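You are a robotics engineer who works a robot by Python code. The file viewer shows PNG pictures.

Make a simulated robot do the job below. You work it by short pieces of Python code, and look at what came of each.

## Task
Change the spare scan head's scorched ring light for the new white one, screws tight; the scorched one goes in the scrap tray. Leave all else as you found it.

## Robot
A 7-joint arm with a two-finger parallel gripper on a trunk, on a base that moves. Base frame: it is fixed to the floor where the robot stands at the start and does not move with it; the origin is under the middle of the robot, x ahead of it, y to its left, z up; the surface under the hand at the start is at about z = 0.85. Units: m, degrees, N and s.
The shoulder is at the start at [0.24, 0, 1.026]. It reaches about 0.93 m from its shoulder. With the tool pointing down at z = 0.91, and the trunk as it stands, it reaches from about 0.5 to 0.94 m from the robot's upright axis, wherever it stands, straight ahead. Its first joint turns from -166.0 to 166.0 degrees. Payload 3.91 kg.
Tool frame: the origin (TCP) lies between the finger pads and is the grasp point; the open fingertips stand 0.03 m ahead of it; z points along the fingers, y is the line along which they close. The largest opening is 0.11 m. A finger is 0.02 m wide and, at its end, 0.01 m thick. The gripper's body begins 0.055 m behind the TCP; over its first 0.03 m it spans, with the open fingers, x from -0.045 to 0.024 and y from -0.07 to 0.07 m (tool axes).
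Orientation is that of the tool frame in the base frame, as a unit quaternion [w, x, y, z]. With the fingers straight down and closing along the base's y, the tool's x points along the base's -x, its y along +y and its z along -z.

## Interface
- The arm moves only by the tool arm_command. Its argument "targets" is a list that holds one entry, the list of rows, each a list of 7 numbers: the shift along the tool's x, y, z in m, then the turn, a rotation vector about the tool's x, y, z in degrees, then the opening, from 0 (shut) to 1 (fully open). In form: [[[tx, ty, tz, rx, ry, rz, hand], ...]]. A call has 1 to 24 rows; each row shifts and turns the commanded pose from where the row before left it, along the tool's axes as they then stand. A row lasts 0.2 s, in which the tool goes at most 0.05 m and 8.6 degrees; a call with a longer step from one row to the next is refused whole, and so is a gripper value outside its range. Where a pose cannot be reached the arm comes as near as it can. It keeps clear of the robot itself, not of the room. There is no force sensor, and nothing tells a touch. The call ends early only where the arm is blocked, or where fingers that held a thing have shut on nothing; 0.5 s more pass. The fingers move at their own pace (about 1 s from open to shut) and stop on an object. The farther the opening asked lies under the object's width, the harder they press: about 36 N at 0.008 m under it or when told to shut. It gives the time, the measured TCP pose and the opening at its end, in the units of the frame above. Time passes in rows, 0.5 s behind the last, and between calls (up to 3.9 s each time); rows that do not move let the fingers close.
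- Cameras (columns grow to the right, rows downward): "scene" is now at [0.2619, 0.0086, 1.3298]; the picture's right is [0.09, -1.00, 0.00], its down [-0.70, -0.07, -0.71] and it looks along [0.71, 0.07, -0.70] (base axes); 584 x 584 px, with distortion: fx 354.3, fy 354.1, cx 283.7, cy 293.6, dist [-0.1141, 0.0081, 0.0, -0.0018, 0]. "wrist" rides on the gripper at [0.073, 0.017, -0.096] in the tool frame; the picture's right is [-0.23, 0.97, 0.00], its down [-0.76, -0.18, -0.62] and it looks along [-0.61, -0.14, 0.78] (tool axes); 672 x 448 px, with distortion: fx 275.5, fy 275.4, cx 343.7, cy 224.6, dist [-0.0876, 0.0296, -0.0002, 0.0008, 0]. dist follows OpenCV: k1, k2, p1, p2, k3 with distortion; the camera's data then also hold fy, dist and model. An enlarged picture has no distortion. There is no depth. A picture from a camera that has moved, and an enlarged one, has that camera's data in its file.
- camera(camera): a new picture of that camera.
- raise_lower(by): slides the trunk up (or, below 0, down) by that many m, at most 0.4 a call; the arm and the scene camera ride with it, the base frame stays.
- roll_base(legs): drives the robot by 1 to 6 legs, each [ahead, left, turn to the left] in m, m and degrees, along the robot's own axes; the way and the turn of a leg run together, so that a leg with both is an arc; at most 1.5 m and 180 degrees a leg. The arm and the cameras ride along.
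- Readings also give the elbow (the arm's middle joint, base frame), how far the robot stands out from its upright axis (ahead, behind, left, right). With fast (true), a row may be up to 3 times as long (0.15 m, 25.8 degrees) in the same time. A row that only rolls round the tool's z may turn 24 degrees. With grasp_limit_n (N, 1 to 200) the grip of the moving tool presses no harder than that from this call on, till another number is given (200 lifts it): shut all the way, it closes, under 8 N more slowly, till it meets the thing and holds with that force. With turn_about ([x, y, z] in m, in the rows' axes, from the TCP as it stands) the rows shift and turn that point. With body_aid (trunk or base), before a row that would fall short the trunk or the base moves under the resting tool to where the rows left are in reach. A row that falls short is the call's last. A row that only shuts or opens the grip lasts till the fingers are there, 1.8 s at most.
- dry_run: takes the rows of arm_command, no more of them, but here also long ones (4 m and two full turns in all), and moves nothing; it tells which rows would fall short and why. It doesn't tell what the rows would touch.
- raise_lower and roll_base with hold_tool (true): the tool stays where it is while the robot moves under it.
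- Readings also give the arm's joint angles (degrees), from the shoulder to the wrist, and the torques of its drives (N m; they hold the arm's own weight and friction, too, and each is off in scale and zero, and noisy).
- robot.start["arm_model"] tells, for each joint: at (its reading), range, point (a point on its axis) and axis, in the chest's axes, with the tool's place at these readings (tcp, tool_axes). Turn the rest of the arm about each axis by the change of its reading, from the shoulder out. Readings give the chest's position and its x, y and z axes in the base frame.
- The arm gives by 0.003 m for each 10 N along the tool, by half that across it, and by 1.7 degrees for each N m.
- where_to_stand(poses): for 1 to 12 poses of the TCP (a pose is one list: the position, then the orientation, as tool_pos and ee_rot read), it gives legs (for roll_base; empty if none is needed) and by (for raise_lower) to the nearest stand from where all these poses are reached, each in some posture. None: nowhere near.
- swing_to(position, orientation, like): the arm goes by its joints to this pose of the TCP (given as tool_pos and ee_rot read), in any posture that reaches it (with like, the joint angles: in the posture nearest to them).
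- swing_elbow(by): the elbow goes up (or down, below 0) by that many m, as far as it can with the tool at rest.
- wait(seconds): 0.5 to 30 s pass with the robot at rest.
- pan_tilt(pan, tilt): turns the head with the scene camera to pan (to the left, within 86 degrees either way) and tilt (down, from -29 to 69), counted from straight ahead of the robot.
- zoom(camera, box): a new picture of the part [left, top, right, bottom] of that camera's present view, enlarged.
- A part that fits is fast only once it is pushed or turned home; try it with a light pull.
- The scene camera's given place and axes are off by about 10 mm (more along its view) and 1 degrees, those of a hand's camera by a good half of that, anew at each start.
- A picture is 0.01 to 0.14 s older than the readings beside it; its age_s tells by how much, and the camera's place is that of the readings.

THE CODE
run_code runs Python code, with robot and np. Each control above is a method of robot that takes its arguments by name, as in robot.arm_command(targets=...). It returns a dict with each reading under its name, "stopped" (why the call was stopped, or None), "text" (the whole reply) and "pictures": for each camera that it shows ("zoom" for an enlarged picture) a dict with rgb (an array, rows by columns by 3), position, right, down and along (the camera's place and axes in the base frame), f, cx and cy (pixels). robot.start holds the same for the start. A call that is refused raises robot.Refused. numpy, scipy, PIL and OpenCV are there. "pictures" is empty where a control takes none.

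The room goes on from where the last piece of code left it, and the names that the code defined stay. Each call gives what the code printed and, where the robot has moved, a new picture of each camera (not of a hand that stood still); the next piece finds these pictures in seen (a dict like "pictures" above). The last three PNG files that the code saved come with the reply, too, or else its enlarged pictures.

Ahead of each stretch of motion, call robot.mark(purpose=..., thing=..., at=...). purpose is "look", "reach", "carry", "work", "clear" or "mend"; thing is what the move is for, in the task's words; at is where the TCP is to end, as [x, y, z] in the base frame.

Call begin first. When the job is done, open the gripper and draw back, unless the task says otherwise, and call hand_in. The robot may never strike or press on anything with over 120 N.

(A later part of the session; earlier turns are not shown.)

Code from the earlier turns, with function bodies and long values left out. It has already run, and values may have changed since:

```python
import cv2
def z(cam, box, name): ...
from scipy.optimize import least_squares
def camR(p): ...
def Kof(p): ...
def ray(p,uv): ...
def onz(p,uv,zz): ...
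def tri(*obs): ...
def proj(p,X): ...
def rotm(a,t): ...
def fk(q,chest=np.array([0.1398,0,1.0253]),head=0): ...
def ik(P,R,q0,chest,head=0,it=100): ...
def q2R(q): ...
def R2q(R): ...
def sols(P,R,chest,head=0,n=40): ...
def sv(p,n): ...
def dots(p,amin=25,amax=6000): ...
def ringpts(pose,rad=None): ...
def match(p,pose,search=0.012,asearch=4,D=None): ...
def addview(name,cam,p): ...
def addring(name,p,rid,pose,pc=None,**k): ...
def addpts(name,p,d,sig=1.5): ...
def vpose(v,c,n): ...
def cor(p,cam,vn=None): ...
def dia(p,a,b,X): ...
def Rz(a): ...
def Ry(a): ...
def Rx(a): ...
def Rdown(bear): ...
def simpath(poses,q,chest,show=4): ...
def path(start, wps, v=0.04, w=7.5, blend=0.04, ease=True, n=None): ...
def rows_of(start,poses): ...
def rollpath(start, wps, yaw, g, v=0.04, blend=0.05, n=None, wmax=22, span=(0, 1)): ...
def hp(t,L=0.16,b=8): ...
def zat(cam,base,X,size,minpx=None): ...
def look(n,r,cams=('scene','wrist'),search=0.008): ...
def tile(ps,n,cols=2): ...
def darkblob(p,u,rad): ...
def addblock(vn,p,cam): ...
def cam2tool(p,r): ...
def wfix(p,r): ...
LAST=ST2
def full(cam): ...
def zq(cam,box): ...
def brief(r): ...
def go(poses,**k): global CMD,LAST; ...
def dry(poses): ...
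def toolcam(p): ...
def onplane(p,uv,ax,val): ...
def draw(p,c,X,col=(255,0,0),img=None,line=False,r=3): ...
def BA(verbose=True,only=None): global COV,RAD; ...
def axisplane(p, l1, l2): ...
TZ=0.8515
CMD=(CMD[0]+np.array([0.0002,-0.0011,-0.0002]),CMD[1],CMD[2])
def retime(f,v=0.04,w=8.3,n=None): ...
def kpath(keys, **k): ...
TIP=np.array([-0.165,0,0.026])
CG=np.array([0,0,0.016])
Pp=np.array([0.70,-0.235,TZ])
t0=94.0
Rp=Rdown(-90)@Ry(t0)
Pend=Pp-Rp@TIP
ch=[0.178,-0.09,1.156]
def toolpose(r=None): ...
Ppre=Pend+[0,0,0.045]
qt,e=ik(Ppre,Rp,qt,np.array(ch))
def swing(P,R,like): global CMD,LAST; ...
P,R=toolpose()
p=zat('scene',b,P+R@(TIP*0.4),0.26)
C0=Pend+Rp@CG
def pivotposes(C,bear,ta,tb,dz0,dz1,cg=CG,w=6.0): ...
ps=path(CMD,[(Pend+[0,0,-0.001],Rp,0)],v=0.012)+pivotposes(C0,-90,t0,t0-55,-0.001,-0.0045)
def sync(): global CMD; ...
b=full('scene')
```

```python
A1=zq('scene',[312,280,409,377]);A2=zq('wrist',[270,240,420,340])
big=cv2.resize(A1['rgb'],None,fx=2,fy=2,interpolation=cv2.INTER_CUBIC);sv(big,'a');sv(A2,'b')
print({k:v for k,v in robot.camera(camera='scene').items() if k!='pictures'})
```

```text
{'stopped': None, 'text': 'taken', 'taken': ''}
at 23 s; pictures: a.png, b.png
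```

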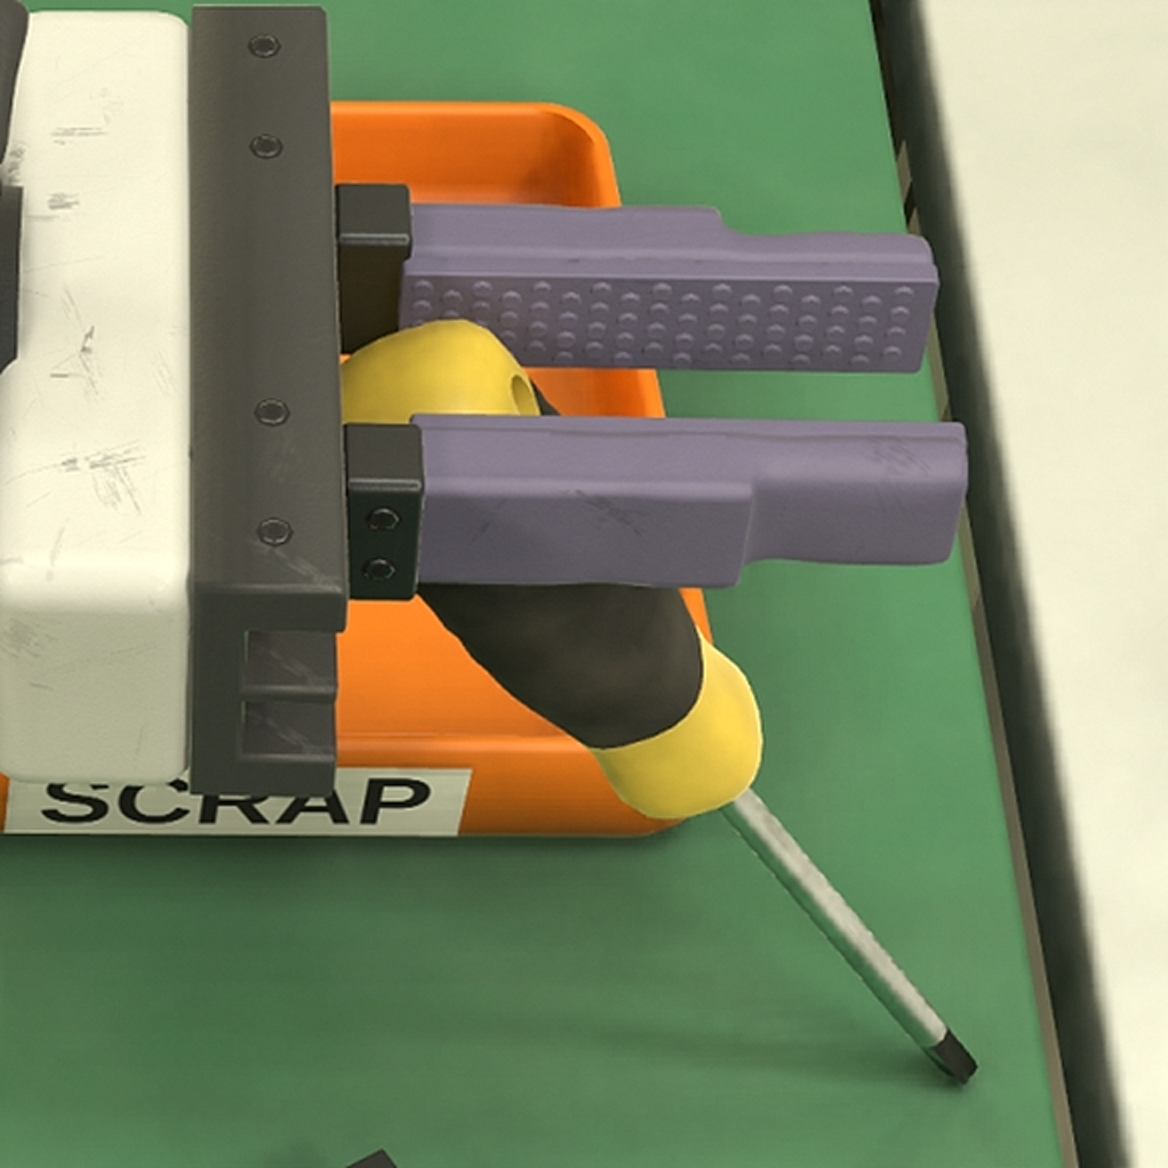

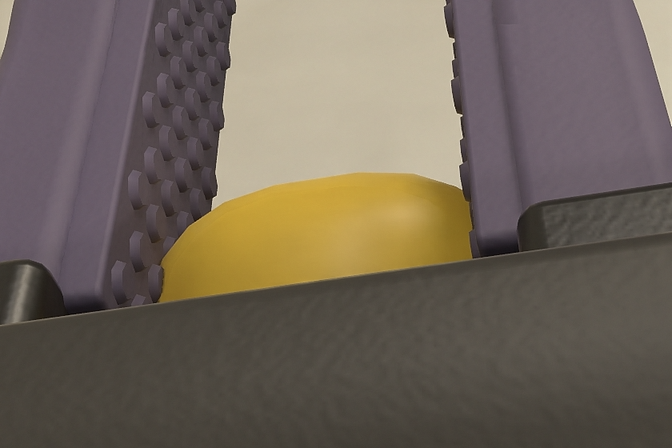

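```python
c=cor(A1,'scene');P,R=toolpose()
h=lambda u:((u[0]+.5)/2-.5,(u[1]+.5)/2-.5)
T=onz(c,h((971,1077)),TZ+0.001);print('tip',T,'in tool',R.T@(T-P))
o,n=axisplane(c,(h((592,749)),h((702,637))),(h((926,1050)),h((948,1030))))
# axis direction: in that plane, with the butt centred between the fingers
for ytool in (-0.003,0,0.003):
    def f(a):
        d=np.array([np.cos(a[0])*np.sin(a[1]),np.sin(a[0])*np.sin(a[1]),np.cos(a[1])]);return [d@n,(R.T@(T+0.2*d-P))[1]-ytool]
    a=least_squares(f,[1.57,0.6]).x;d=np.array([np.cos(a[0])*np.sin(a[1]),np.sin(a[0])*np.sin(a[1]),np.cos(a[1])])
    print(np.degrees(a),'butt',T+0.2055*d,'tool',R.T@(T+0.2055*d-P),R.T@d)
    if ytool==0: dd=d
def circ(C,ax,r,n=40):
    ax=np.array(ax,float);u=np.cross(ax,[0.3,0.5,0.81]);u/=np.linalg.norm(u);v=np.cross(ax,u);t=np.linspace(0,2*np.pi,n);return C+r*(np.outer(np.cos(t),u)+np.outer(np.sin(t),v))
im=A1['rgb'];im2=A2['rgb']
for s_,r_ in ((0.0154,.003),(0.101,.003),(0.125,.0125),(0.189,.016),(0.2055,.008)):
    im=draw(A1,c,circ(T+dd*s_,dd,r_),img=im,line=True);im2=draw(A2,cor(A2,'wrist'),circ(T+dd*s_,dd,r_),img=im2,line=True)
tile([im,im2],'a')
print('fingers',onplane(toolcam(A2),(467,190),0,0.009),onplane(toolcam(A2),(110,290),0,0.01))
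```

```text
tip [ 0.6996 -0.2688  0.8525] in tool [-0.173   0.0003  0.0599]
[88.8086 35.7033] butt [ 0.702  -0.1489  1.0194] tool [ 0.002  -0.0031 -0.0479] [ 0.8514 -0.0163 -0.5243]
[90.2838 35.2589] butt [ 0.699  -0.1502  1.0203] tool [ 0.0028 -0.     -0.0466] [ 0.8555 -0.0013 -0.5179]
[91.7911 34.8329] butt [ 0.6959 -0.1515  1.0212] tool [ 0.0036  0.0031 -0.0452] [ 0.8593  0.0137 -0.5113]
fingers [ 0.009   0.0122 -0.0408] [ 0.01   -0.0128 -0.0457]
at 23 s; pictures: a.png
```

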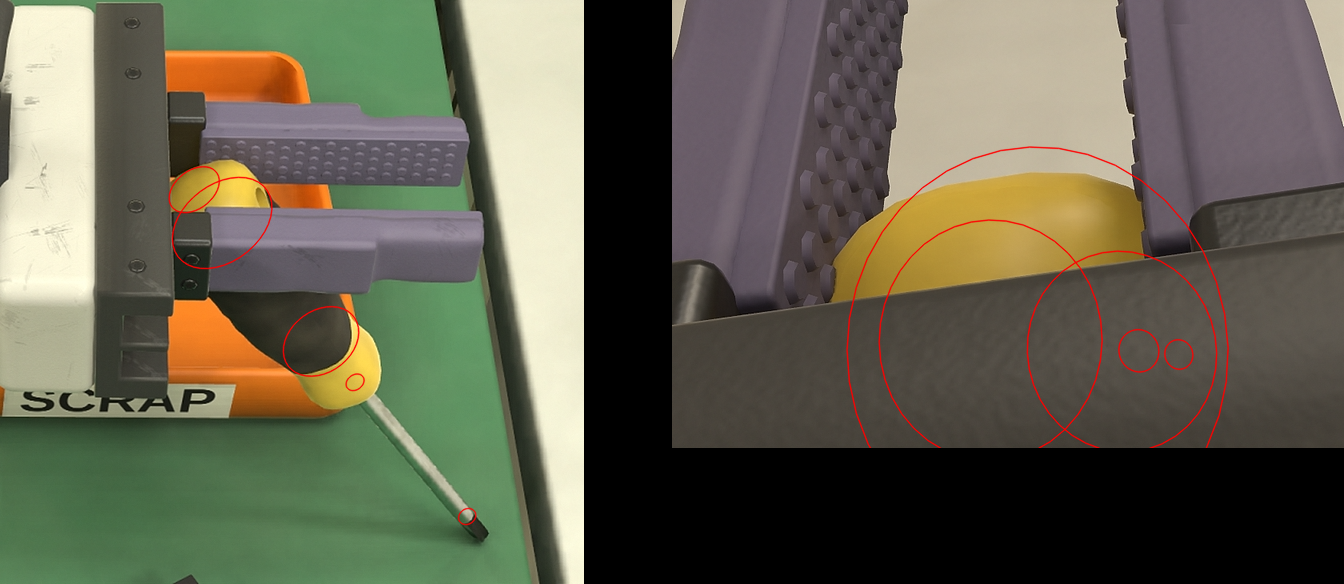

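```python
LD=0.2055;rho=0.013
def dn(b): b=np.radians(b);return np.array([0,np.sin(b),np.cos(b)]),np.array([0,np.cos(b),-np.sin(b)])
def Ept(b): d,n=dn(b);return T+(LD-rho)*d+(0.016-rho)*n
b0=35.26;E0=R.T@(Ept(b0)-P);print(E0)
Rs=R.copy()
def f(s):
    b=b0+(17-b0)*min(1,s*1.15);Rr=Rs@Ry(-39*s);u=np.clip((s-0.35)/0.65,0,1)
    return (Ept(b)-Rr@(E0+[0.016*u,0,0]),Rr,0.037)
ps=[(CMD[0],CMD[1],0.037)]+retime(f,v=0.008,w=3.0);print(len(ps))
robot.mark(purpose='mend',thing='screwdriver',at=ps[-1][0].tolist())
r=go(ps)
A1=zq('scene',[320,270,430,380]);sv(A1,'a')
```

```text
[-0.0099 -0.0005 -0.0424]
16
t 27.4 stopped None pos [0.6984, -0.2409, 1.0065] err mm [-0.8 -0.   0.1] deg [-0.27 -0.16 -0.28] w 0.0366
   q [-56.0, 116.0, 112.2, 120.2, 2.8, 29.1, 92.8] tq [0.63, 14.83, -7.22, -1.62, -0.43, 0.1, 0.05] elb [0.4923, 0.1649, 1.299]
at 27 s; pictures: scene, wrist, a.png
```

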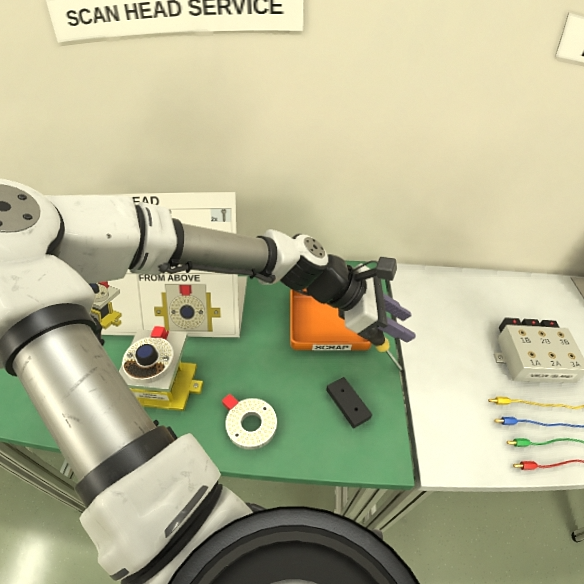

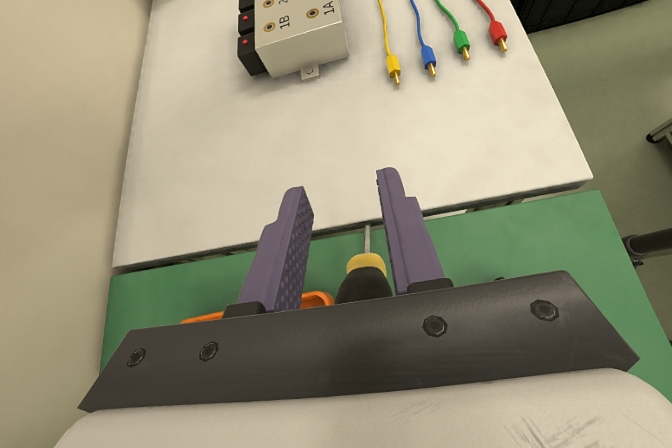

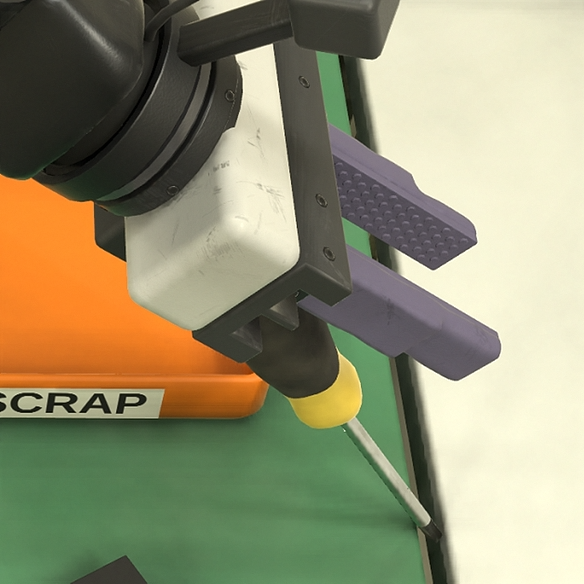

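```python
A1=zq('scene',[335,290,432,387]);A2=zq('wrist',[290,210,440,310])
sv(cv2.resize(A1['rgb'],None,fx=2,fy=2,interpolation=cv2.INTER_CUBIC),'a');sv(cv2.resize(A2['rgb'],None,fx=2,fy=2,interpolation=cv2.INTER_CUBIC),'b')
```

```text
at 27 s; pictures: a.png, b.png
```

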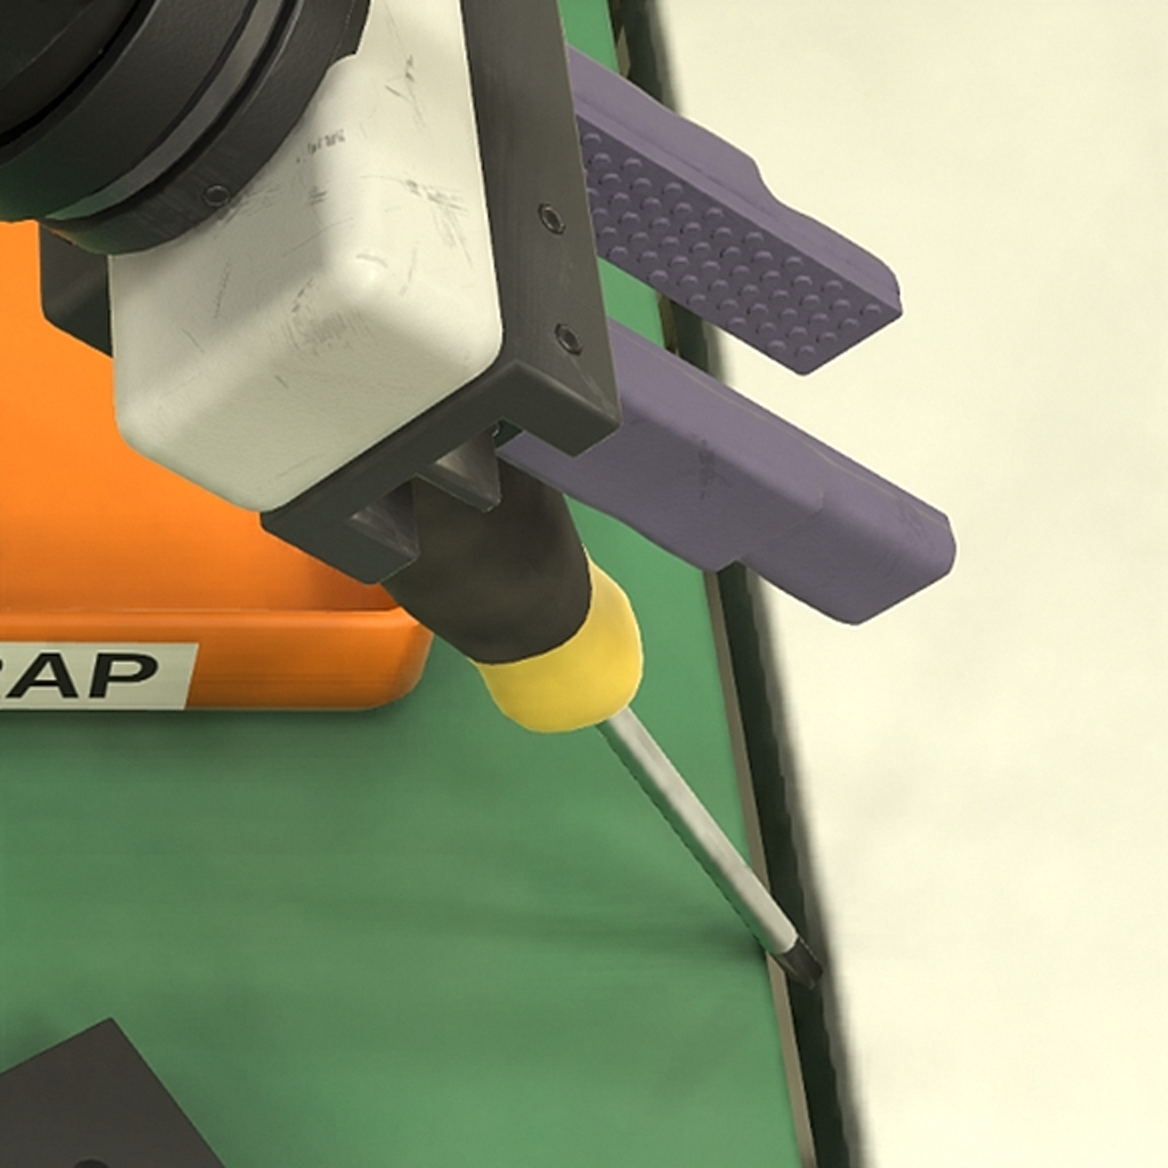

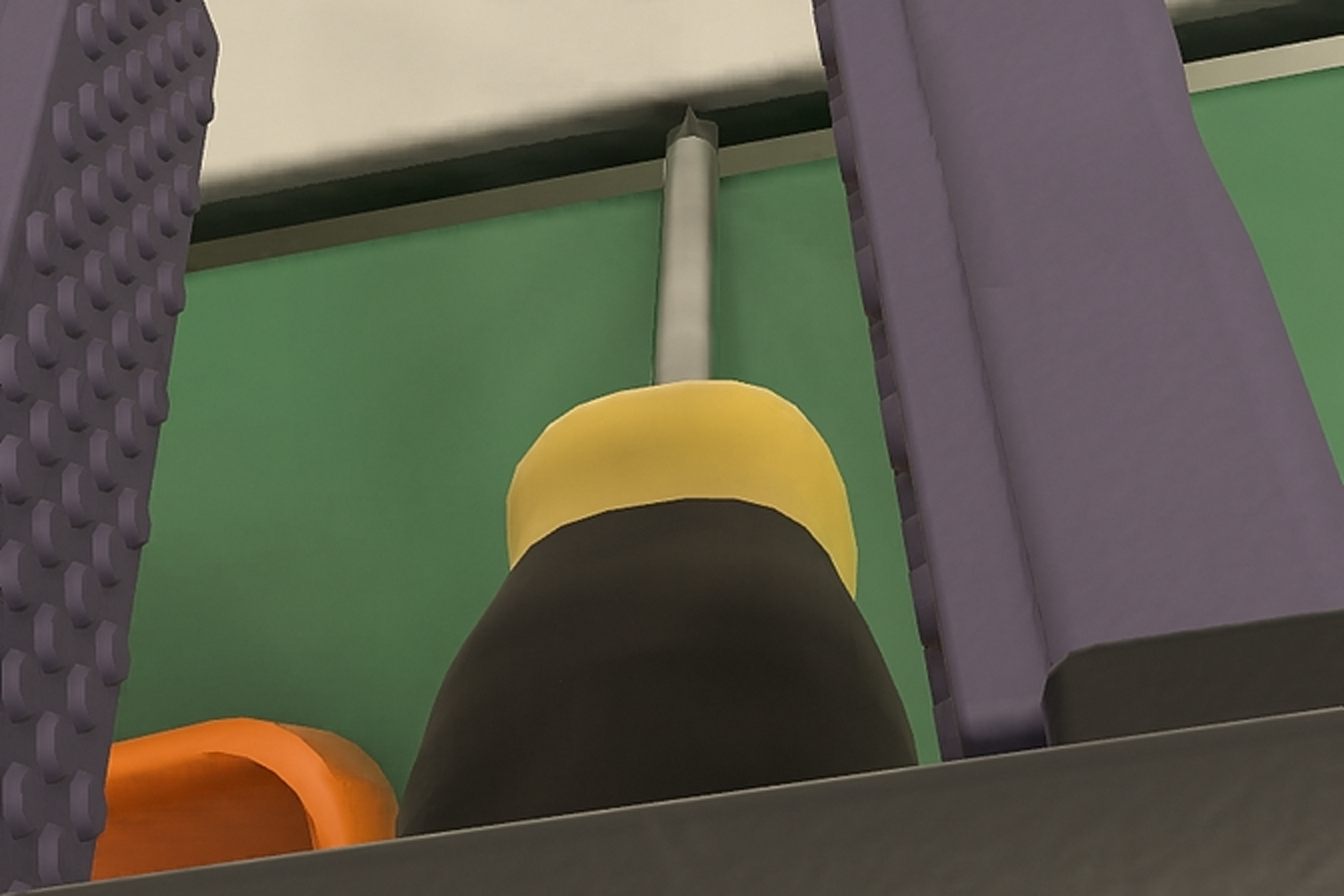

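```python
c=cor(A1,'scene');w=cor(A2,'wrist');P,R=toolpose()
o1,n1=axisplane(c,(h((472,660)),h((588,556))),(h((776,957)),h((797,937))))
o2,n2=axisplane(w,(h((506,510)),h((853,505))),(h((666,145)),h((718,143))))
ax=np.cross(n1,n2);ax/=np.linalg.norm(ax);ax*=np.sign(ax[2]);print('axis',ax,np.degrees(np.arccos(ax[2])),R.T@ax)
def onaxis(c,u,o2,n2):
    o,d=ray(c,u);return o+d*((o2-o)@n2)/(d@n2)
T2=onaxis(c,h((818,983)),o2,n2);print('tip',T2,R.T@(T2-P))
K=onaxis(c,h((530,608)),o2,n2);print('collar',K,np.linalg.norm(K-T2))
print('butt',T2+LD*ax,R.T@(T2+LD*ax-P))
print('green edge',onz(c,h((765,950)),TZ),onz(w,h((660,190)),TZ),'white edge',onz(c,h((836,950)),TZ),onz(w,h((660,95)),TZ))
im=A1['rgb'];im2=A2['rgb']
for s_,r_ in ((0.0154,.003),(0.101,.003),(0.125,.0125),(0.16,.016),(0.189,.016),(0.2055,.008)):
    im=draw(A1,c,circ(T2+ax*s_,ax,r_),img=im,line=True);im2=draw(A2,w,circ(T2+ax*s_,ax,r_),img=im2,line=True)
im=draw(A1,c,[P+R@np.array(x) for x in ([.024,.07,-.055],[-.024,.07,-.055],[-.024,-.07,-.055],[.024,-.07,-.055],[.024,.07,-.055])],img=im,line=True,col=(0,0,255))
tile([im,im2],'a')
print(onplane(dict(c,position=R.T@(c['position']-P),right=R.T@c['right'],down=R.T@c['down'],along=R.T@c['along']),h((378,583)),1,0.066))
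```

```text
axis [-0.0014  0.5603  0.8283] 34.07611177517971 [ 0.3627 -0.0023 -0.9319]
tip [ 0.699  -0.2921  0.8449] [-0.1038  0.0002  0.134 ]
collar [ 0.699  -0.2236  0.9449] 0.1212053593138946
butt [ 0.6987 -0.177   1.0151] [-0.0293 -0.0003 -0.0575]
green edge [ 0.7006 -0.2818  0.8515] [ 0.704  -0.2807  0.8515] white edge [ 0.7017 -0.294   0.8515] [ 0.7022 -0.2921  0.8515]
[-0.011  0.066 -0.066]
at 27 s; pictures: a.png
```

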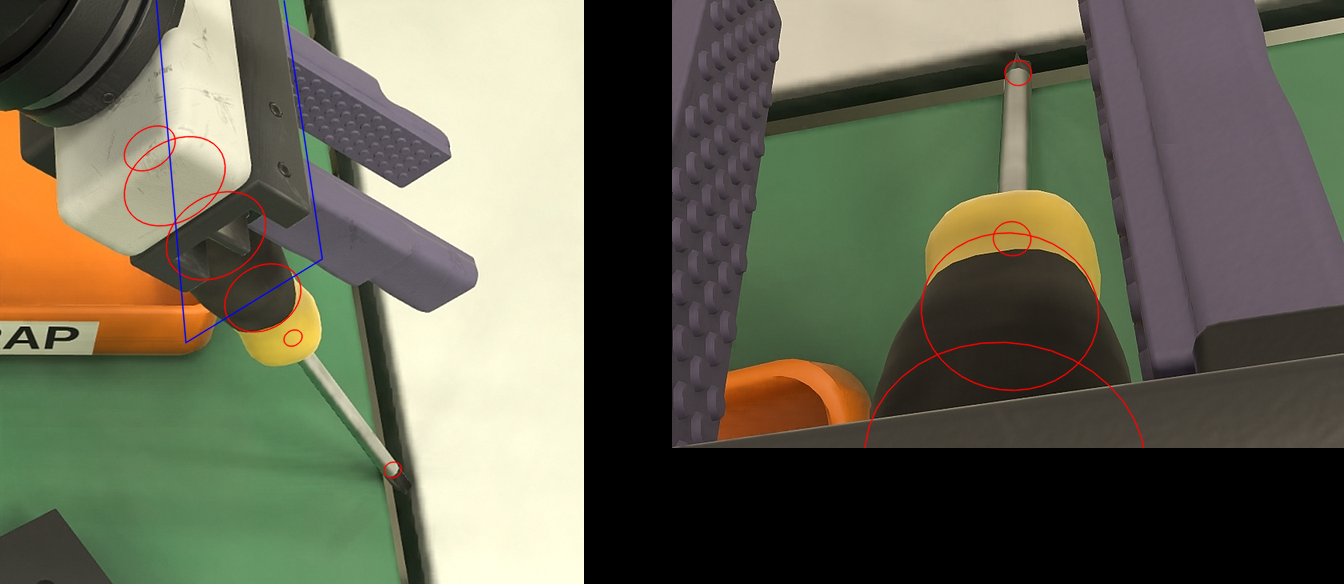

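```python
Ps,Rs=CMD[0].copy(),CMD[1].copy();Et=np.array([-0.036,0,-0.042]);Ew=Ps+Rs@Et
def rollpose(D,g=0.040):
    Rr=Rs@Ry(-D);press=0.0015*min(1,D/5)-0.006*np.sin(np.radians(max(0,D-21)))
    return (Ew-Rr@(Et+[0.013*np.radians(D),0,-press]),Rr,g)
ps=retime(lambda s:rollpose(33*s),v=0.008,w=3.5);print(len(ps))
robot.mark(purpose='mend',thing='screwdriver',at=ps[-1][0].tolist())
r=go(ps)
A1=zq('scene',[325,285,422,382]);A2=zq('wrist',[220,100,460,310])
def up(p,n): sv(cv2.resize(p['rgb'] if isinstance(p,dict) else p,None,fx=2,fy=2,interpolation=cv2.INTER_CUBIC),n)
tile([A1,A2],'a')
```

```text
12
t 30.2 stopped None pos [0.6999, -0.2281, 0.9741] err mm [0.7 0.  1.6] deg [ 0.13 -0.01  0.19] w 0.0408
   q [-45.1, 124.0, 111.6, 119.5, 50.0, 38.9, 40.2] tq [1.98, 12.04, -5.03, -2.31, -0.16, -0.65, -0.02] elb [0.5178, 0.101, 1.3488]
at 30 s; pictures: scene, wrist, a.png
```

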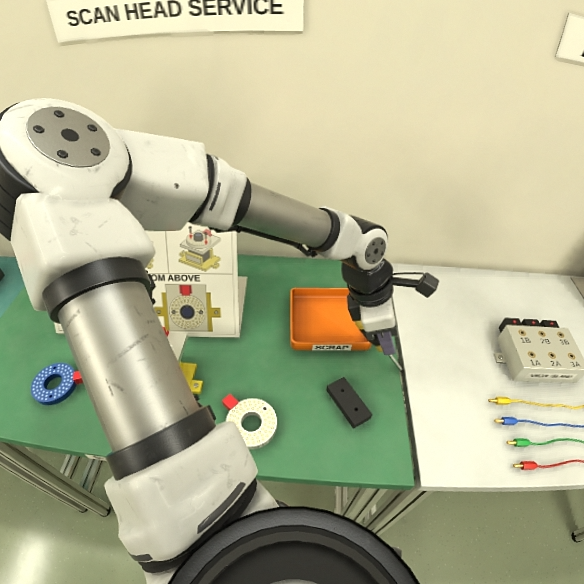

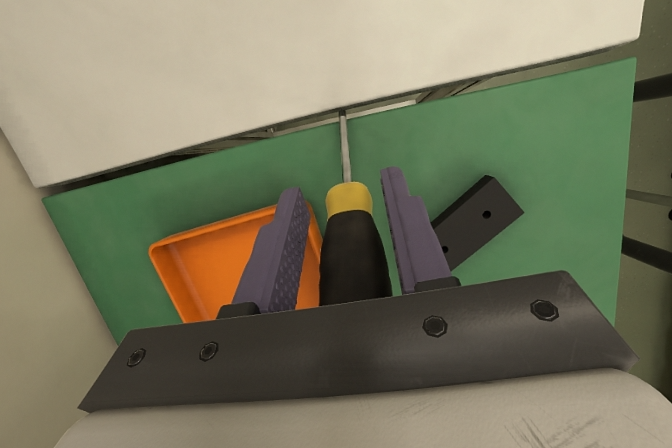

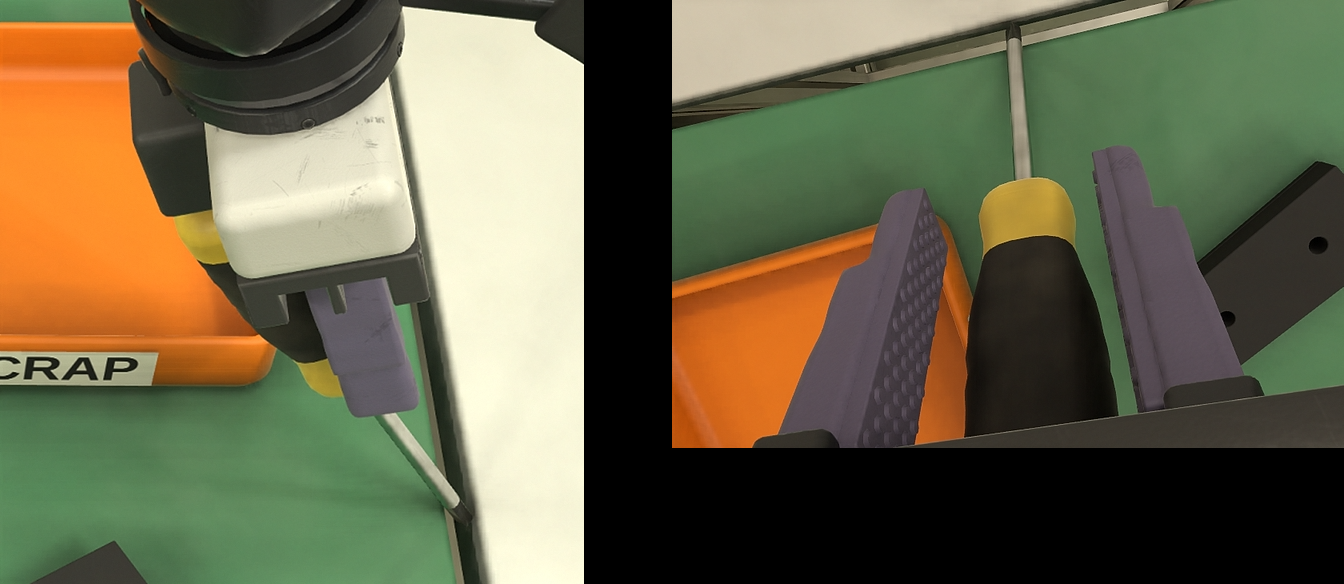

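```python
c=cor(A1,'scene');w=cor(A2,'wrist');P,R=toolpose()
o1,n1=axisplane(c,((380,417),(392,413)),((451,511),(461,501)))
o1b,n1b=o1,np.cross(ray(c,(456,506))[1],ray(c,(390,421))[1])
o2,n2=axisplane(w,((979-672,213),(1076-672,208)),((1007-672,40),(1021-672,39)))
T3=onaxis(c,(467,523),o2,n2);print('tip',T3,R.T@(T3-P))
for u in ((385,414),(297,365),(200,262),(177,228),(176,215),(240,315),(172,215),(133,140)):
    X=onaxis(c,u,o2,n2);v=X-T3;print(u,X,'tool',R.T@(X-P),'along/across',v@ax,np.linalg.norm(v-(v@ax)*ax))
```

```text
tip [ 0.7008 -0.292   0.8435] [ 0.0105 -0.0001  0.145 ]
(385, 414) [ 0.7002 -0.2509  0.9049] tool [-0.0047  0.0001  0.0728] along/across 0.07378601846189176 0.0006458433459926125
(297, 365) [ 0.7023 -0.2191  0.925 ] tool [-0.0266 -0.0023  0.0422] along/across 0.10828108653132029 0.014761575306117212
(200, 262) [ 0.7025 -0.1812  0.9731] tool [-0.0439 -0.0029 -0.0166] along/across 0.16943026648055898 0.019249916755422744
(177, 228) [ 0.7022 -0.172   0.9888] tool [-0.0466 -0.0027 -0.0346] along/across 0.18753109665681608 0.018070143297895757
(176, 215) [ 0.7017 -0.1708  0.9953] tool [-0.0453 -0.0023 -0.041 ] along/across 0.19358838965847072 0.01543481699770509
(240, 315) [ 0.7029 -0.1974  0.948 ] tool [-0.0382 -0.0031  0.0127] along/across 0.1395580079280432 0.019941615979887996
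(172, 215) [ 0.7019 -0.1696  0.9949] tool [-0.0464 -0.0025 -0.0412] along/across 0.19394704013683425 0.01656059297771063
(133, 140) [ 0.7008 -0.1539  1.028 ] tool [-0.0487 -0.0015 -0.0777] along/across 0.23015985788542634 0.01101853786615566
at 30 s; pictures: none, as the robot has not moved
```

```python
Ps,Rs=CMD[0].copy(),CMD[1].copy();Et=np.array([-0.024,0,-0.055]);Ew=Ps+Rs@Et
def f(s):
    Rr=Rs@Ry(-21*s);return (Ew-ax*0.0005*min(1,3*s)-Rr@Et,Rr,0.040)
ps=retime(f,v=0.008,w=3.5);ps.append((ps[-1][0],ps[-1][1],0.));dry(ps)
robot.mark(purpose='mend',thing='screwdriver',at=ps[-1][0].tolist())
r=go(ps,grasp_limit_n=200)
A1=zq('scene',[325,285,422,382]);A2=zq('wrist',[130,10,580,310])
tile([A1,A2],'a')
```

```text
every row is in reach
t 32.4 stopped None pos [0.6993, -0.2092, 0.9619] err mm [0.1 1.3 2.4] deg [ 0.02 -0.4  -0.01] w 0.0312
   q [-37.5, 122.4, 110.6, 117.4, 67.0, 58.2, 22.3] tq [2.18, 11.67, -5.94, -1.83, -0.21, -0.85, 0.01] elb [0.547, 0.0722, 1.3358]
at 32 s; pictures: scene, wrist, a.png
```

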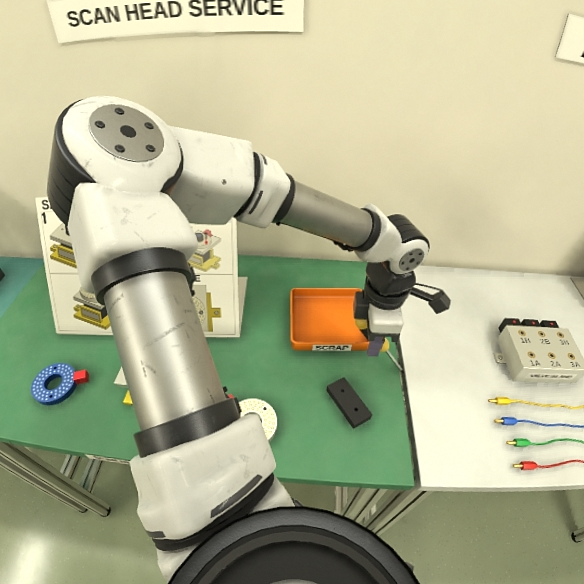

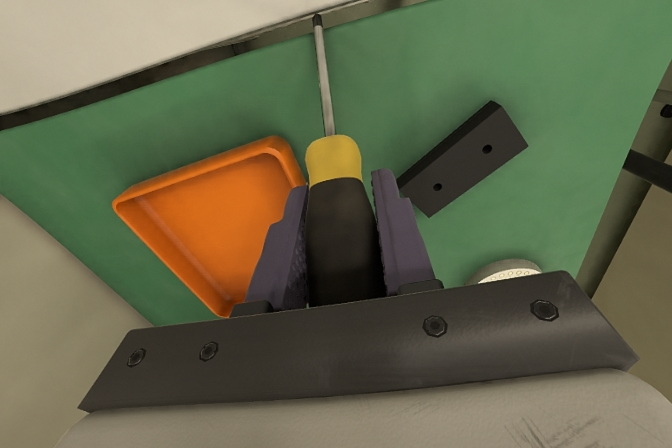

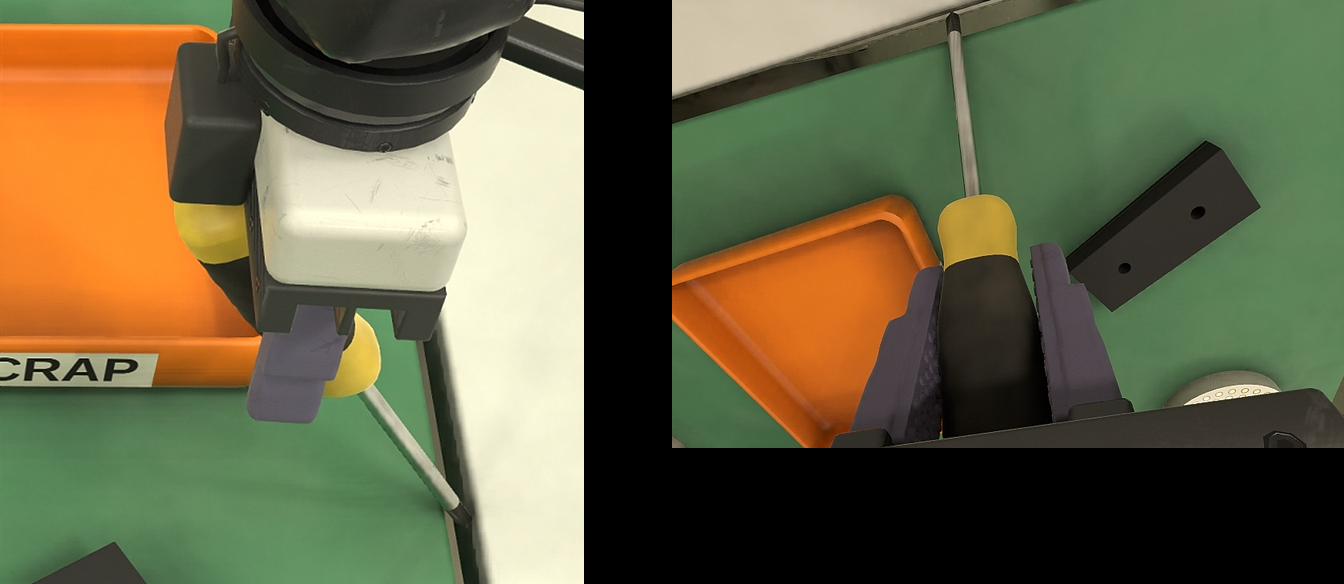

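```python
Ps,Rs=CMD[0].copy(),CMD[1].copy();a0=-33.
def Etool(a,xc): return np.array([xc+0.025*np.sin(np.radians(a)),0,-0.0412-0.003*(0.545-abs(np.sin(np.radians(a))))])
Ew=Ps+Rs@Etool(a0,-0.0104)
def hpose(a,xc,g=0.): Rr=Rs@Ry(a-a0);return (Ew-Rr@Etool(a,xc),Rr,g)
ps=retime(lambda s:hpose(a0+33*s,-0.0104+0.003*s),v=0.008,w=4.5)
robot.mark(purpose='mend',thing='screwdriver (bring it in line with the hand)',at=ps[-1][0].tolist())
r=go(ps)
A1=zq('scene',[325,285,422,382]);A2=zq('wrist',[220,100,490,280])
tile([A1,A2],'a')
```

```text
t 34.7 stopped None pos [0.6984, -0.214, 0.9692] err mm [-0.8  1.9  0.3] deg [ 1.04 -0.2   0.28] w 0.0316
   q [-58.0, 96.7, 96.1, 120.4, 69.0, 52.8, 35.2] tq [2.81, 12.38, -7.1, 0.86, -0.68, -1.69, 0.01] elb [0.4972, 0.1942, 1.1949]
at 35 s; pictures: scene, wrist, a.png
```

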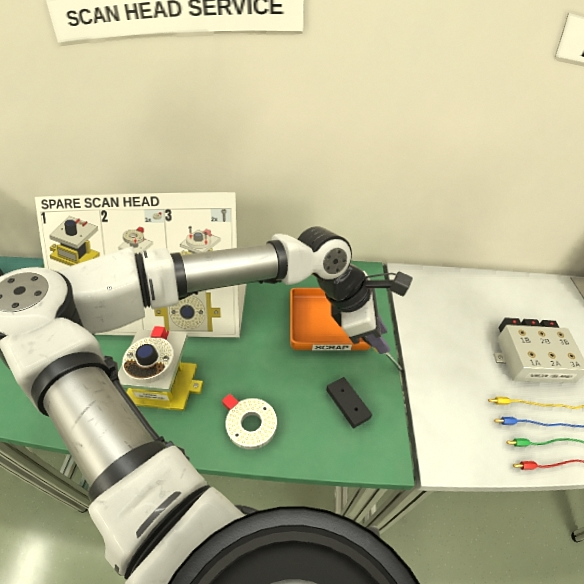

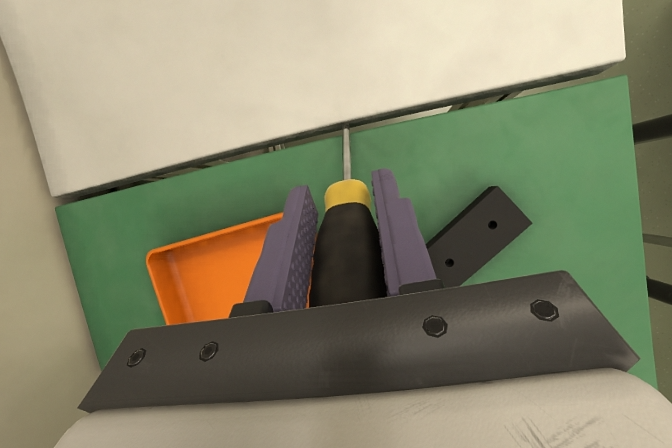

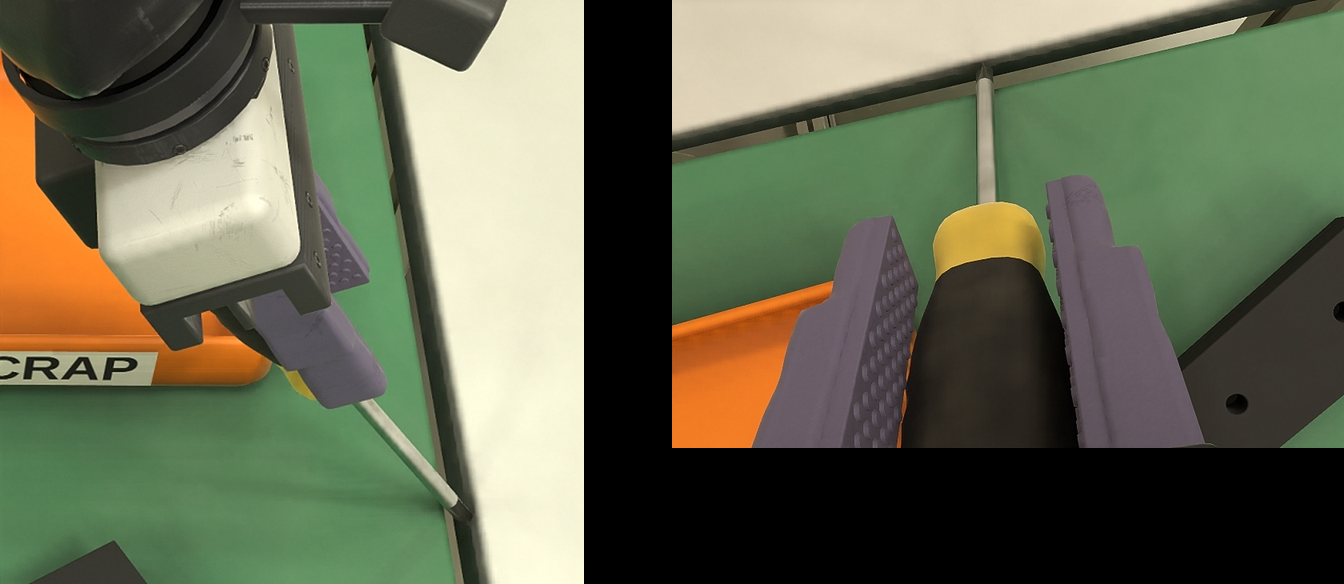

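```python
c=cor(A1,'scene');w=cor(A2,'wrist');P,R=toolpose()
o2,n2=axisplane(w,((933-672,244),(1045-672,238)),((978-672,80),(993-672,79)))
T4=onaxis(c,(469,518),o2,n2);X=onaxis(c,(362,402),o2,n2);ax4=(X-T4)/np.linalg.norm(X-T4)
print('tip',T4,R.T@(T4-P),'b',np.degrees(np.arccos(ax4[2])),R.T@ax4)
for s_ in (0,0.013,0.038,0.06,0.08): print(s_,R.T@(T4+(LD-s_)*ax4-P))
im=A1['rgb'];im2=A2['rgb']
for s_,r_ in ((0.0154,.003),(0.101,.003),(0.125,.0125),(0.16,.016)):
    im=draw(A1,c,circ(T4+ax4*s_,ax4,r_),img=im,line=True);im2=draw(A2,w,circ(T4+ax4*s_,ax4,r_),img=im2,line=True)
tile([im,im2],'a')
```

```text
tip [ 0.6991 -0.2912  0.8484] [-0.0012  0.0007  0.1433] b 38.07723291551961 [-0.088  -0.0106 -0.9961]
0 [-0.0192 -0.0015 -0.0613]
0.013 [-0.0181 -0.0013 -0.0484]
0.038 [-0.0159 -0.0011 -0.0235]
0.06 [-0.014  -0.0008 -0.0016]
0.08 [-0.0122 -0.0006  0.0183]
at 35 s; pictures: a.png
```

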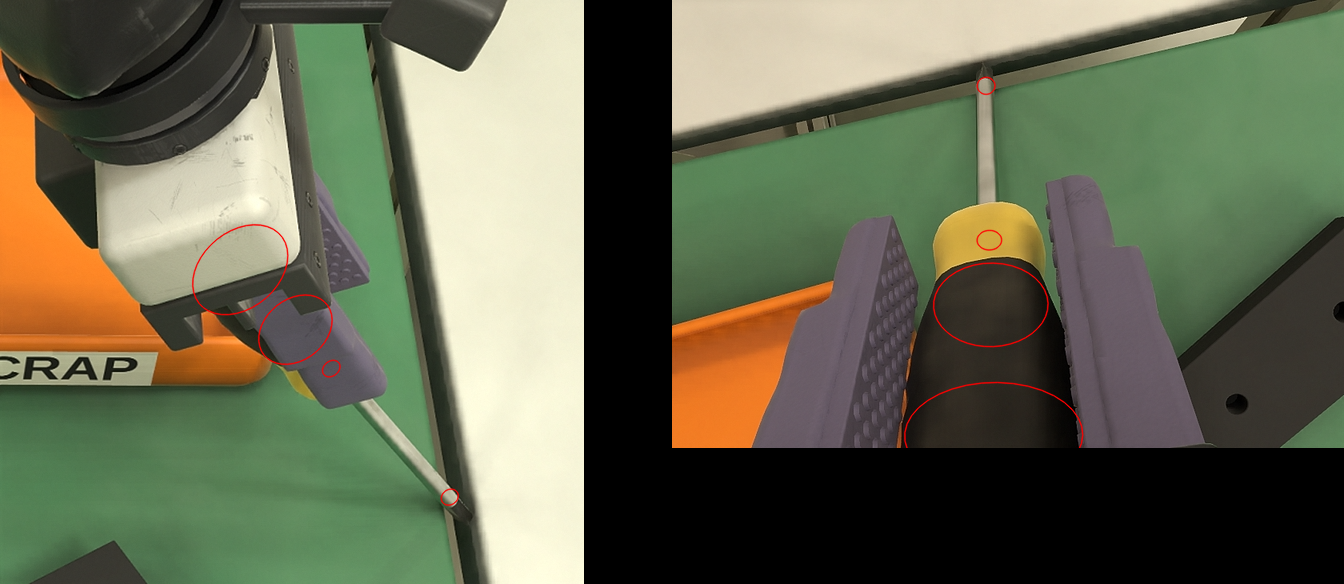

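```python
TIP=np.array([-0.0012,0.0007,0.1433]);PV=np.array([-0.015,0,-0.0135]);Lp=np.linalg.norm(TIP-PV)
b=full('scene');print('tube tips',[onz(cor(b,'scene'),u,0.855).round(3) for u in ((512,467),(505,443),(490,400))])
TL=np.array([0.525,-0.372,TZ+0.002]);R65=Rdown(-90)@Ry(66)
Pc=TL+[0,0,0.006]-R65@TIP;print(Pc)
P0=CMD[0];t0=np.degrees(np.arccos(-CMD[1][2,2]));print(t0)
ps=path(CMD,[(P0+[0,0.016,0.03],CMD[1],0),(np.array([0.60,-0.22,0.985]),Rdown(-90)@Ry(55),0),(Pc+[0,0,0.025],R65,0),(Pc,R65,0)],v=0.03,w=6,blend=0.03)
print(len(ps))
for p in ps: print(p[0].round(3),(p[0]+p[1]@TIP).round(3))
def laypose(hh):
    X=TL+np.array([0,np.sqrt(Lp**2-hh**2),hh]);return (X-R65@PV,R65,0.)
h0=(Pc+R65@PV-TL)[2]-0.006
ps2=retime(lambda s:laypose(h0+(0.019-h0)*s),v=0.008)
simpath([p[:2] for p in ps+ps2],LAST['joint angles'],ch,3);print(len(ps+ps2),ps2[-1][0]);dry(ps+ps2)
```

```text
tube tips [array([ 0.511, -0.46 ,  0.855]), array([ 0.555, -0.459,  0.855]), array([ 0.641, -0.454,  0.855])]
[ 0.5257 -0.2416  0.9189]
34.068936425985136
11
[ 0.699 -0.211  0.979] [ 0.699 -0.29   0.859]
[ 0.696 -0.203  0.994] [ 0.696 -0.284  0.876]
[ 0.674 -0.205  0.995] [ 0.674 -0.295  0.884]
[ 0.649 -0.21   0.992] [ 0.648 -0.31   0.889]
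[ 0.623 -0.215  0.988] [ 0.622 -0.325  0.895]
[ 0.598 -0.221  0.981] [ 0.597 -0.338  0.898]
[ 0.574 -0.228  0.971] [ 0.573 -0.35   0.895]
[ 0.551 -0.234  0.958] [ 0.55  -0.361  0.89 ]
[ 0.529 -0.24   0.944] [ 0.529 -0.37   0.883]
[ 0.526 -0.242  0.928] [ 0.525 -0.372  0.869]
[ 0.526 -0.242  0.919] [ 0.525 -0.372  0.86 ]
0 [-59.  96.  95. 120.  67.  54.  37.] 0.0 [[0.493, 0.199, 1.192], [0.698, -0.096, 1.148]]
3 [-68.  90.  93. 129.  65.  49.  39.] 0.0 [[0.443, 0.232, 1.157], [0.648, -0.066, 1.137]]
6 [-79.  80. 102. 141.  69.  41.  45.] 0.0 [[0.376, 0.251, 1.085], [0.574, -0.052, 1.077]]
9 [-87.  73. 117. 144.  74.  36.  54.] 0.0 [[0.327, 0.247, 1.034], [0.526, -0.054, 1.011]]
12 [-88.  71. 120. 142.  74.  36.  58.] 0.0 [[0.319, 0.244, 1.023], [0.525, -0.052, 0.988]]
15 [-89.  70. 123. 140.  74.  37.  62.] 0.0 [[0.311, 0.241, 1.013], [0.525, -0.047, 0.967]]
16 [-90.  70. 124. 139.  74.  37.  63.] 0.0 [[0.31, 0.24, 1.012], [0.525, -0.047, 0.964]]
17 [ 0.525  -0.2342  0.8807]
every row is in reach
at 35 s; pictures: scene, wrist
```

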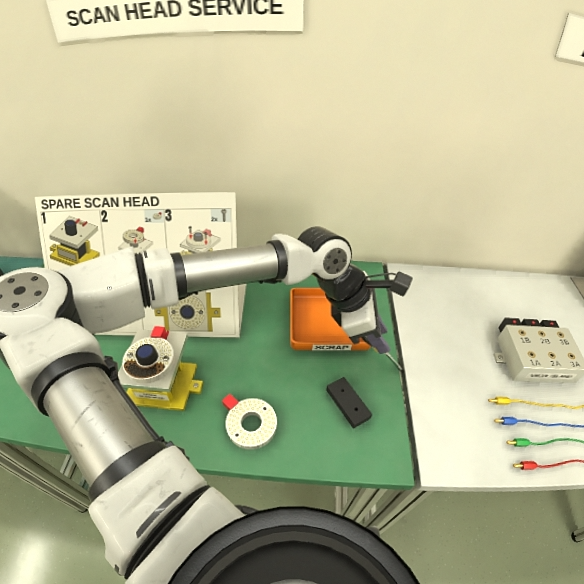

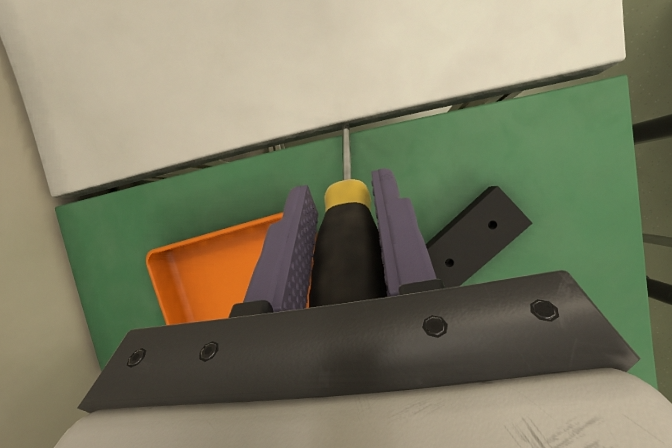

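```python
robot.mark(purpose='mend',thing='screwdriver (lay it down to grip it anew)',at=ps2[-1][0].tolist())
r=go(ps+ps2)
b=full('scene');A1=zat('scene',b,[0.525,-0.265,0.87],0.25);A2=zq('wrist',[160,40,535,290])
tile([A1,A2],'a')
```

```text
t 38.3 stopped None pos [0.5256, -0.2364, 0.881] err mm [ 0.6 -2.2  0.3] deg [-0.71 -0.   -0.  ] w 0.031
   q [-89.5, 69.6, 124.0, 139.5, 73.3, 36.5, 63.4] tq [0.06, 9.93, -5.11, 4.91, -0.17, -0.13, -0.06] elb [0.3111, 0.2413, 1.0111]
at 38 s; pictures: scene, wrist, a.png
```

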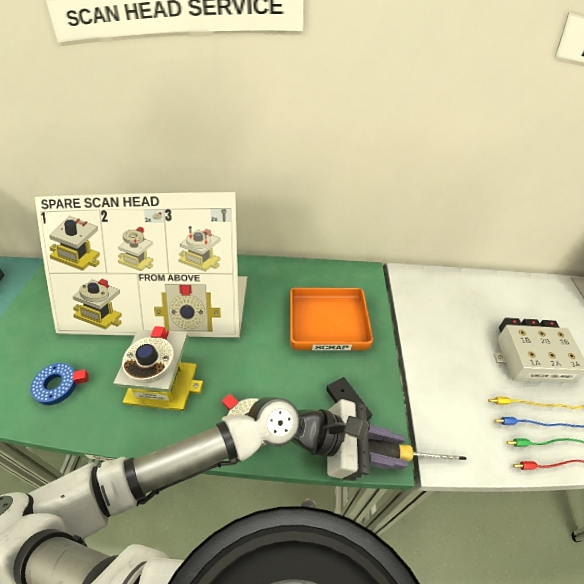

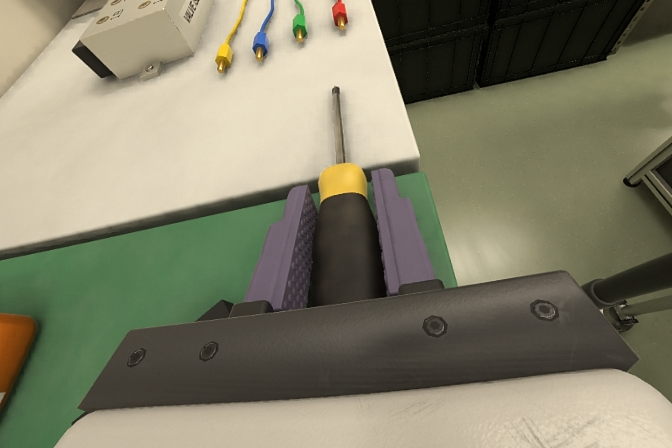

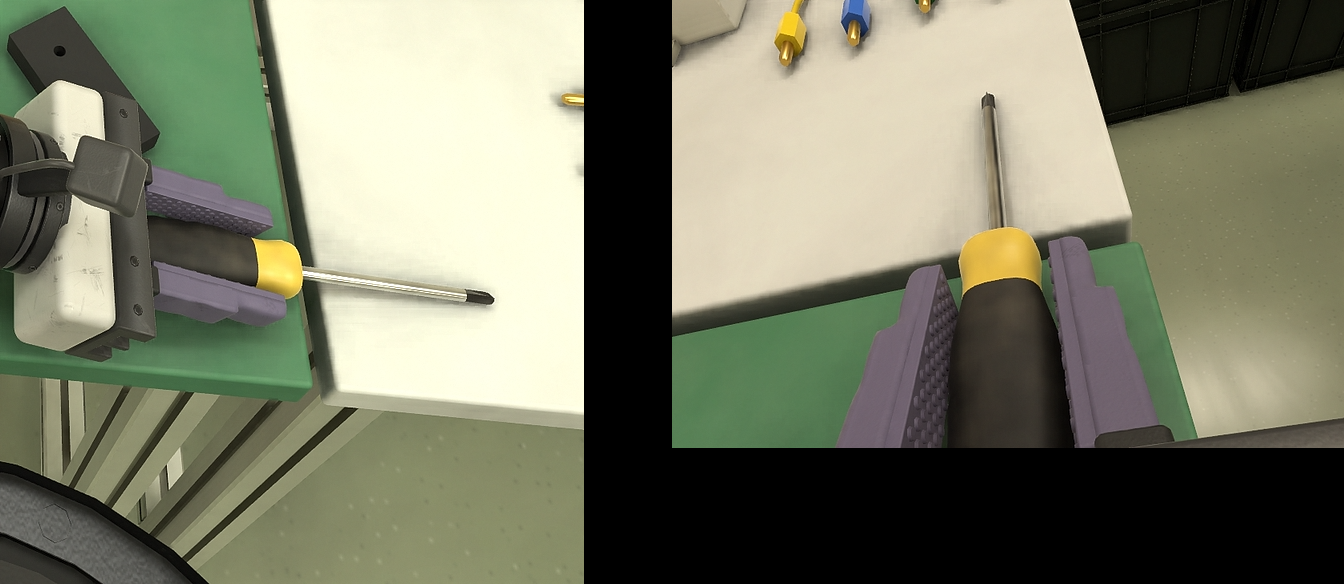

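```python
c=cor(A1,'scene');w=cor(A2,'wrist');P,R=toolpose()
o2,n2=axisplane(w,((960-672,255),(1041-672,255)),((981-672,108),(996-672,107)))
o1,n1=axisplane(c,((283,241),(280,299)),((465,290),(464,302)))
ax5=np.cross(n1,n2);ax5/=np.linalg.norm(ax5);ax5*=np.sign(ax5[1])
T5=onaxis(c,(494,299),o2,n2);print('tip',T5,R.T@(T5-P),ax5,tri((c,(494,299)),(w,(987-672,98))))
X=onaxis(c,(306,273),o2,n2);ax5b=(X-T5)/np.linalg.norm(X-T5);print(ax5b,np.linalg.norm(X-T5))
for s_ in (0,0.032,0.048): print(s_,T5+(LD-s_)*ax5,T5+(LD-s_)*ax5b,R.T@(T5+(LD-s_)*ax5b-P))
print('fingertip',P+R@[-.01,0,.03])
```

```text
tip [ 0.5262 -0.3808  0.8527] [ 0.0311 -0.0006  0.1439] [-0.0057  0.9895  0.1443] (array([ 0.5275, -0.3827,  0.8487]), [0.00024259891822684795, 0.0002425989182270347])
[-0.0019  0.9925  0.1225] 0.09740769791112927
0 [ 0.5251 -0.1775  0.8824] [ 0.5258 -0.1769  0.8779] [-0.0264 -0.0002 -0.0534]
0.032 [ 0.5252 -0.2092  0.8778] [ 0.5259 -0.2087  0.874 ] [-0.0174 -0.0003 -0.0227]
0.048 [ 0.5253 -0.225   0.8754] [ 0.5259 -0.2245  0.872 ] [-0.013  -0.0003 -0.0073]
fingertip [ 0.5256 -0.26    0.86  ]
at 38 s; pictures: none, as the robot has not moved
```

```python
R63=Rdown(-90)@Ry(63);CG=np.array([0,0,0.019])
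Pl=CMD[0]+[0,-0.001,-0.0045]
G2=np.array([0.5257,-0.2085,0.8677])-R63@CG
ps=[(CMD[0]+[0,-0.0005,-0.0025],R65,0),(Pl,R65,0),(Pl,R65,0),(Pl,R65,0.042)]+path((Pl,R65,0.042),[(G2,R63,0.042)],v=0.015)
robot.mark(purpose='mend',thing='screwdriver (grip it anew)',at=G2.tolist())
r=go(ps)
b=full('scene');A1=zat('scene',b,[0.525,-0.265,0.87],0.25);A2=zq('wrist',[160,40,535,290])
tile([A1,A2],'a')
```

```text
t 40.8 stopped None pos [0.5265, -0.1932, 0.8748] err mm [ 0.8 -1.6 -1.5] deg [ 0.07  0.   -0.  ] w 0.0422
   q [-94.4, 73.3, 122.7, 138.9, 69.1, 41.3, 68.4] tq [0.75, 9.89, -5.54, 5.29, -0.62, -0.35, -0.08] elb [0.2839, 0.2512, 1.0317]
at 41 s; pictures: scene, wrist, a.png
```

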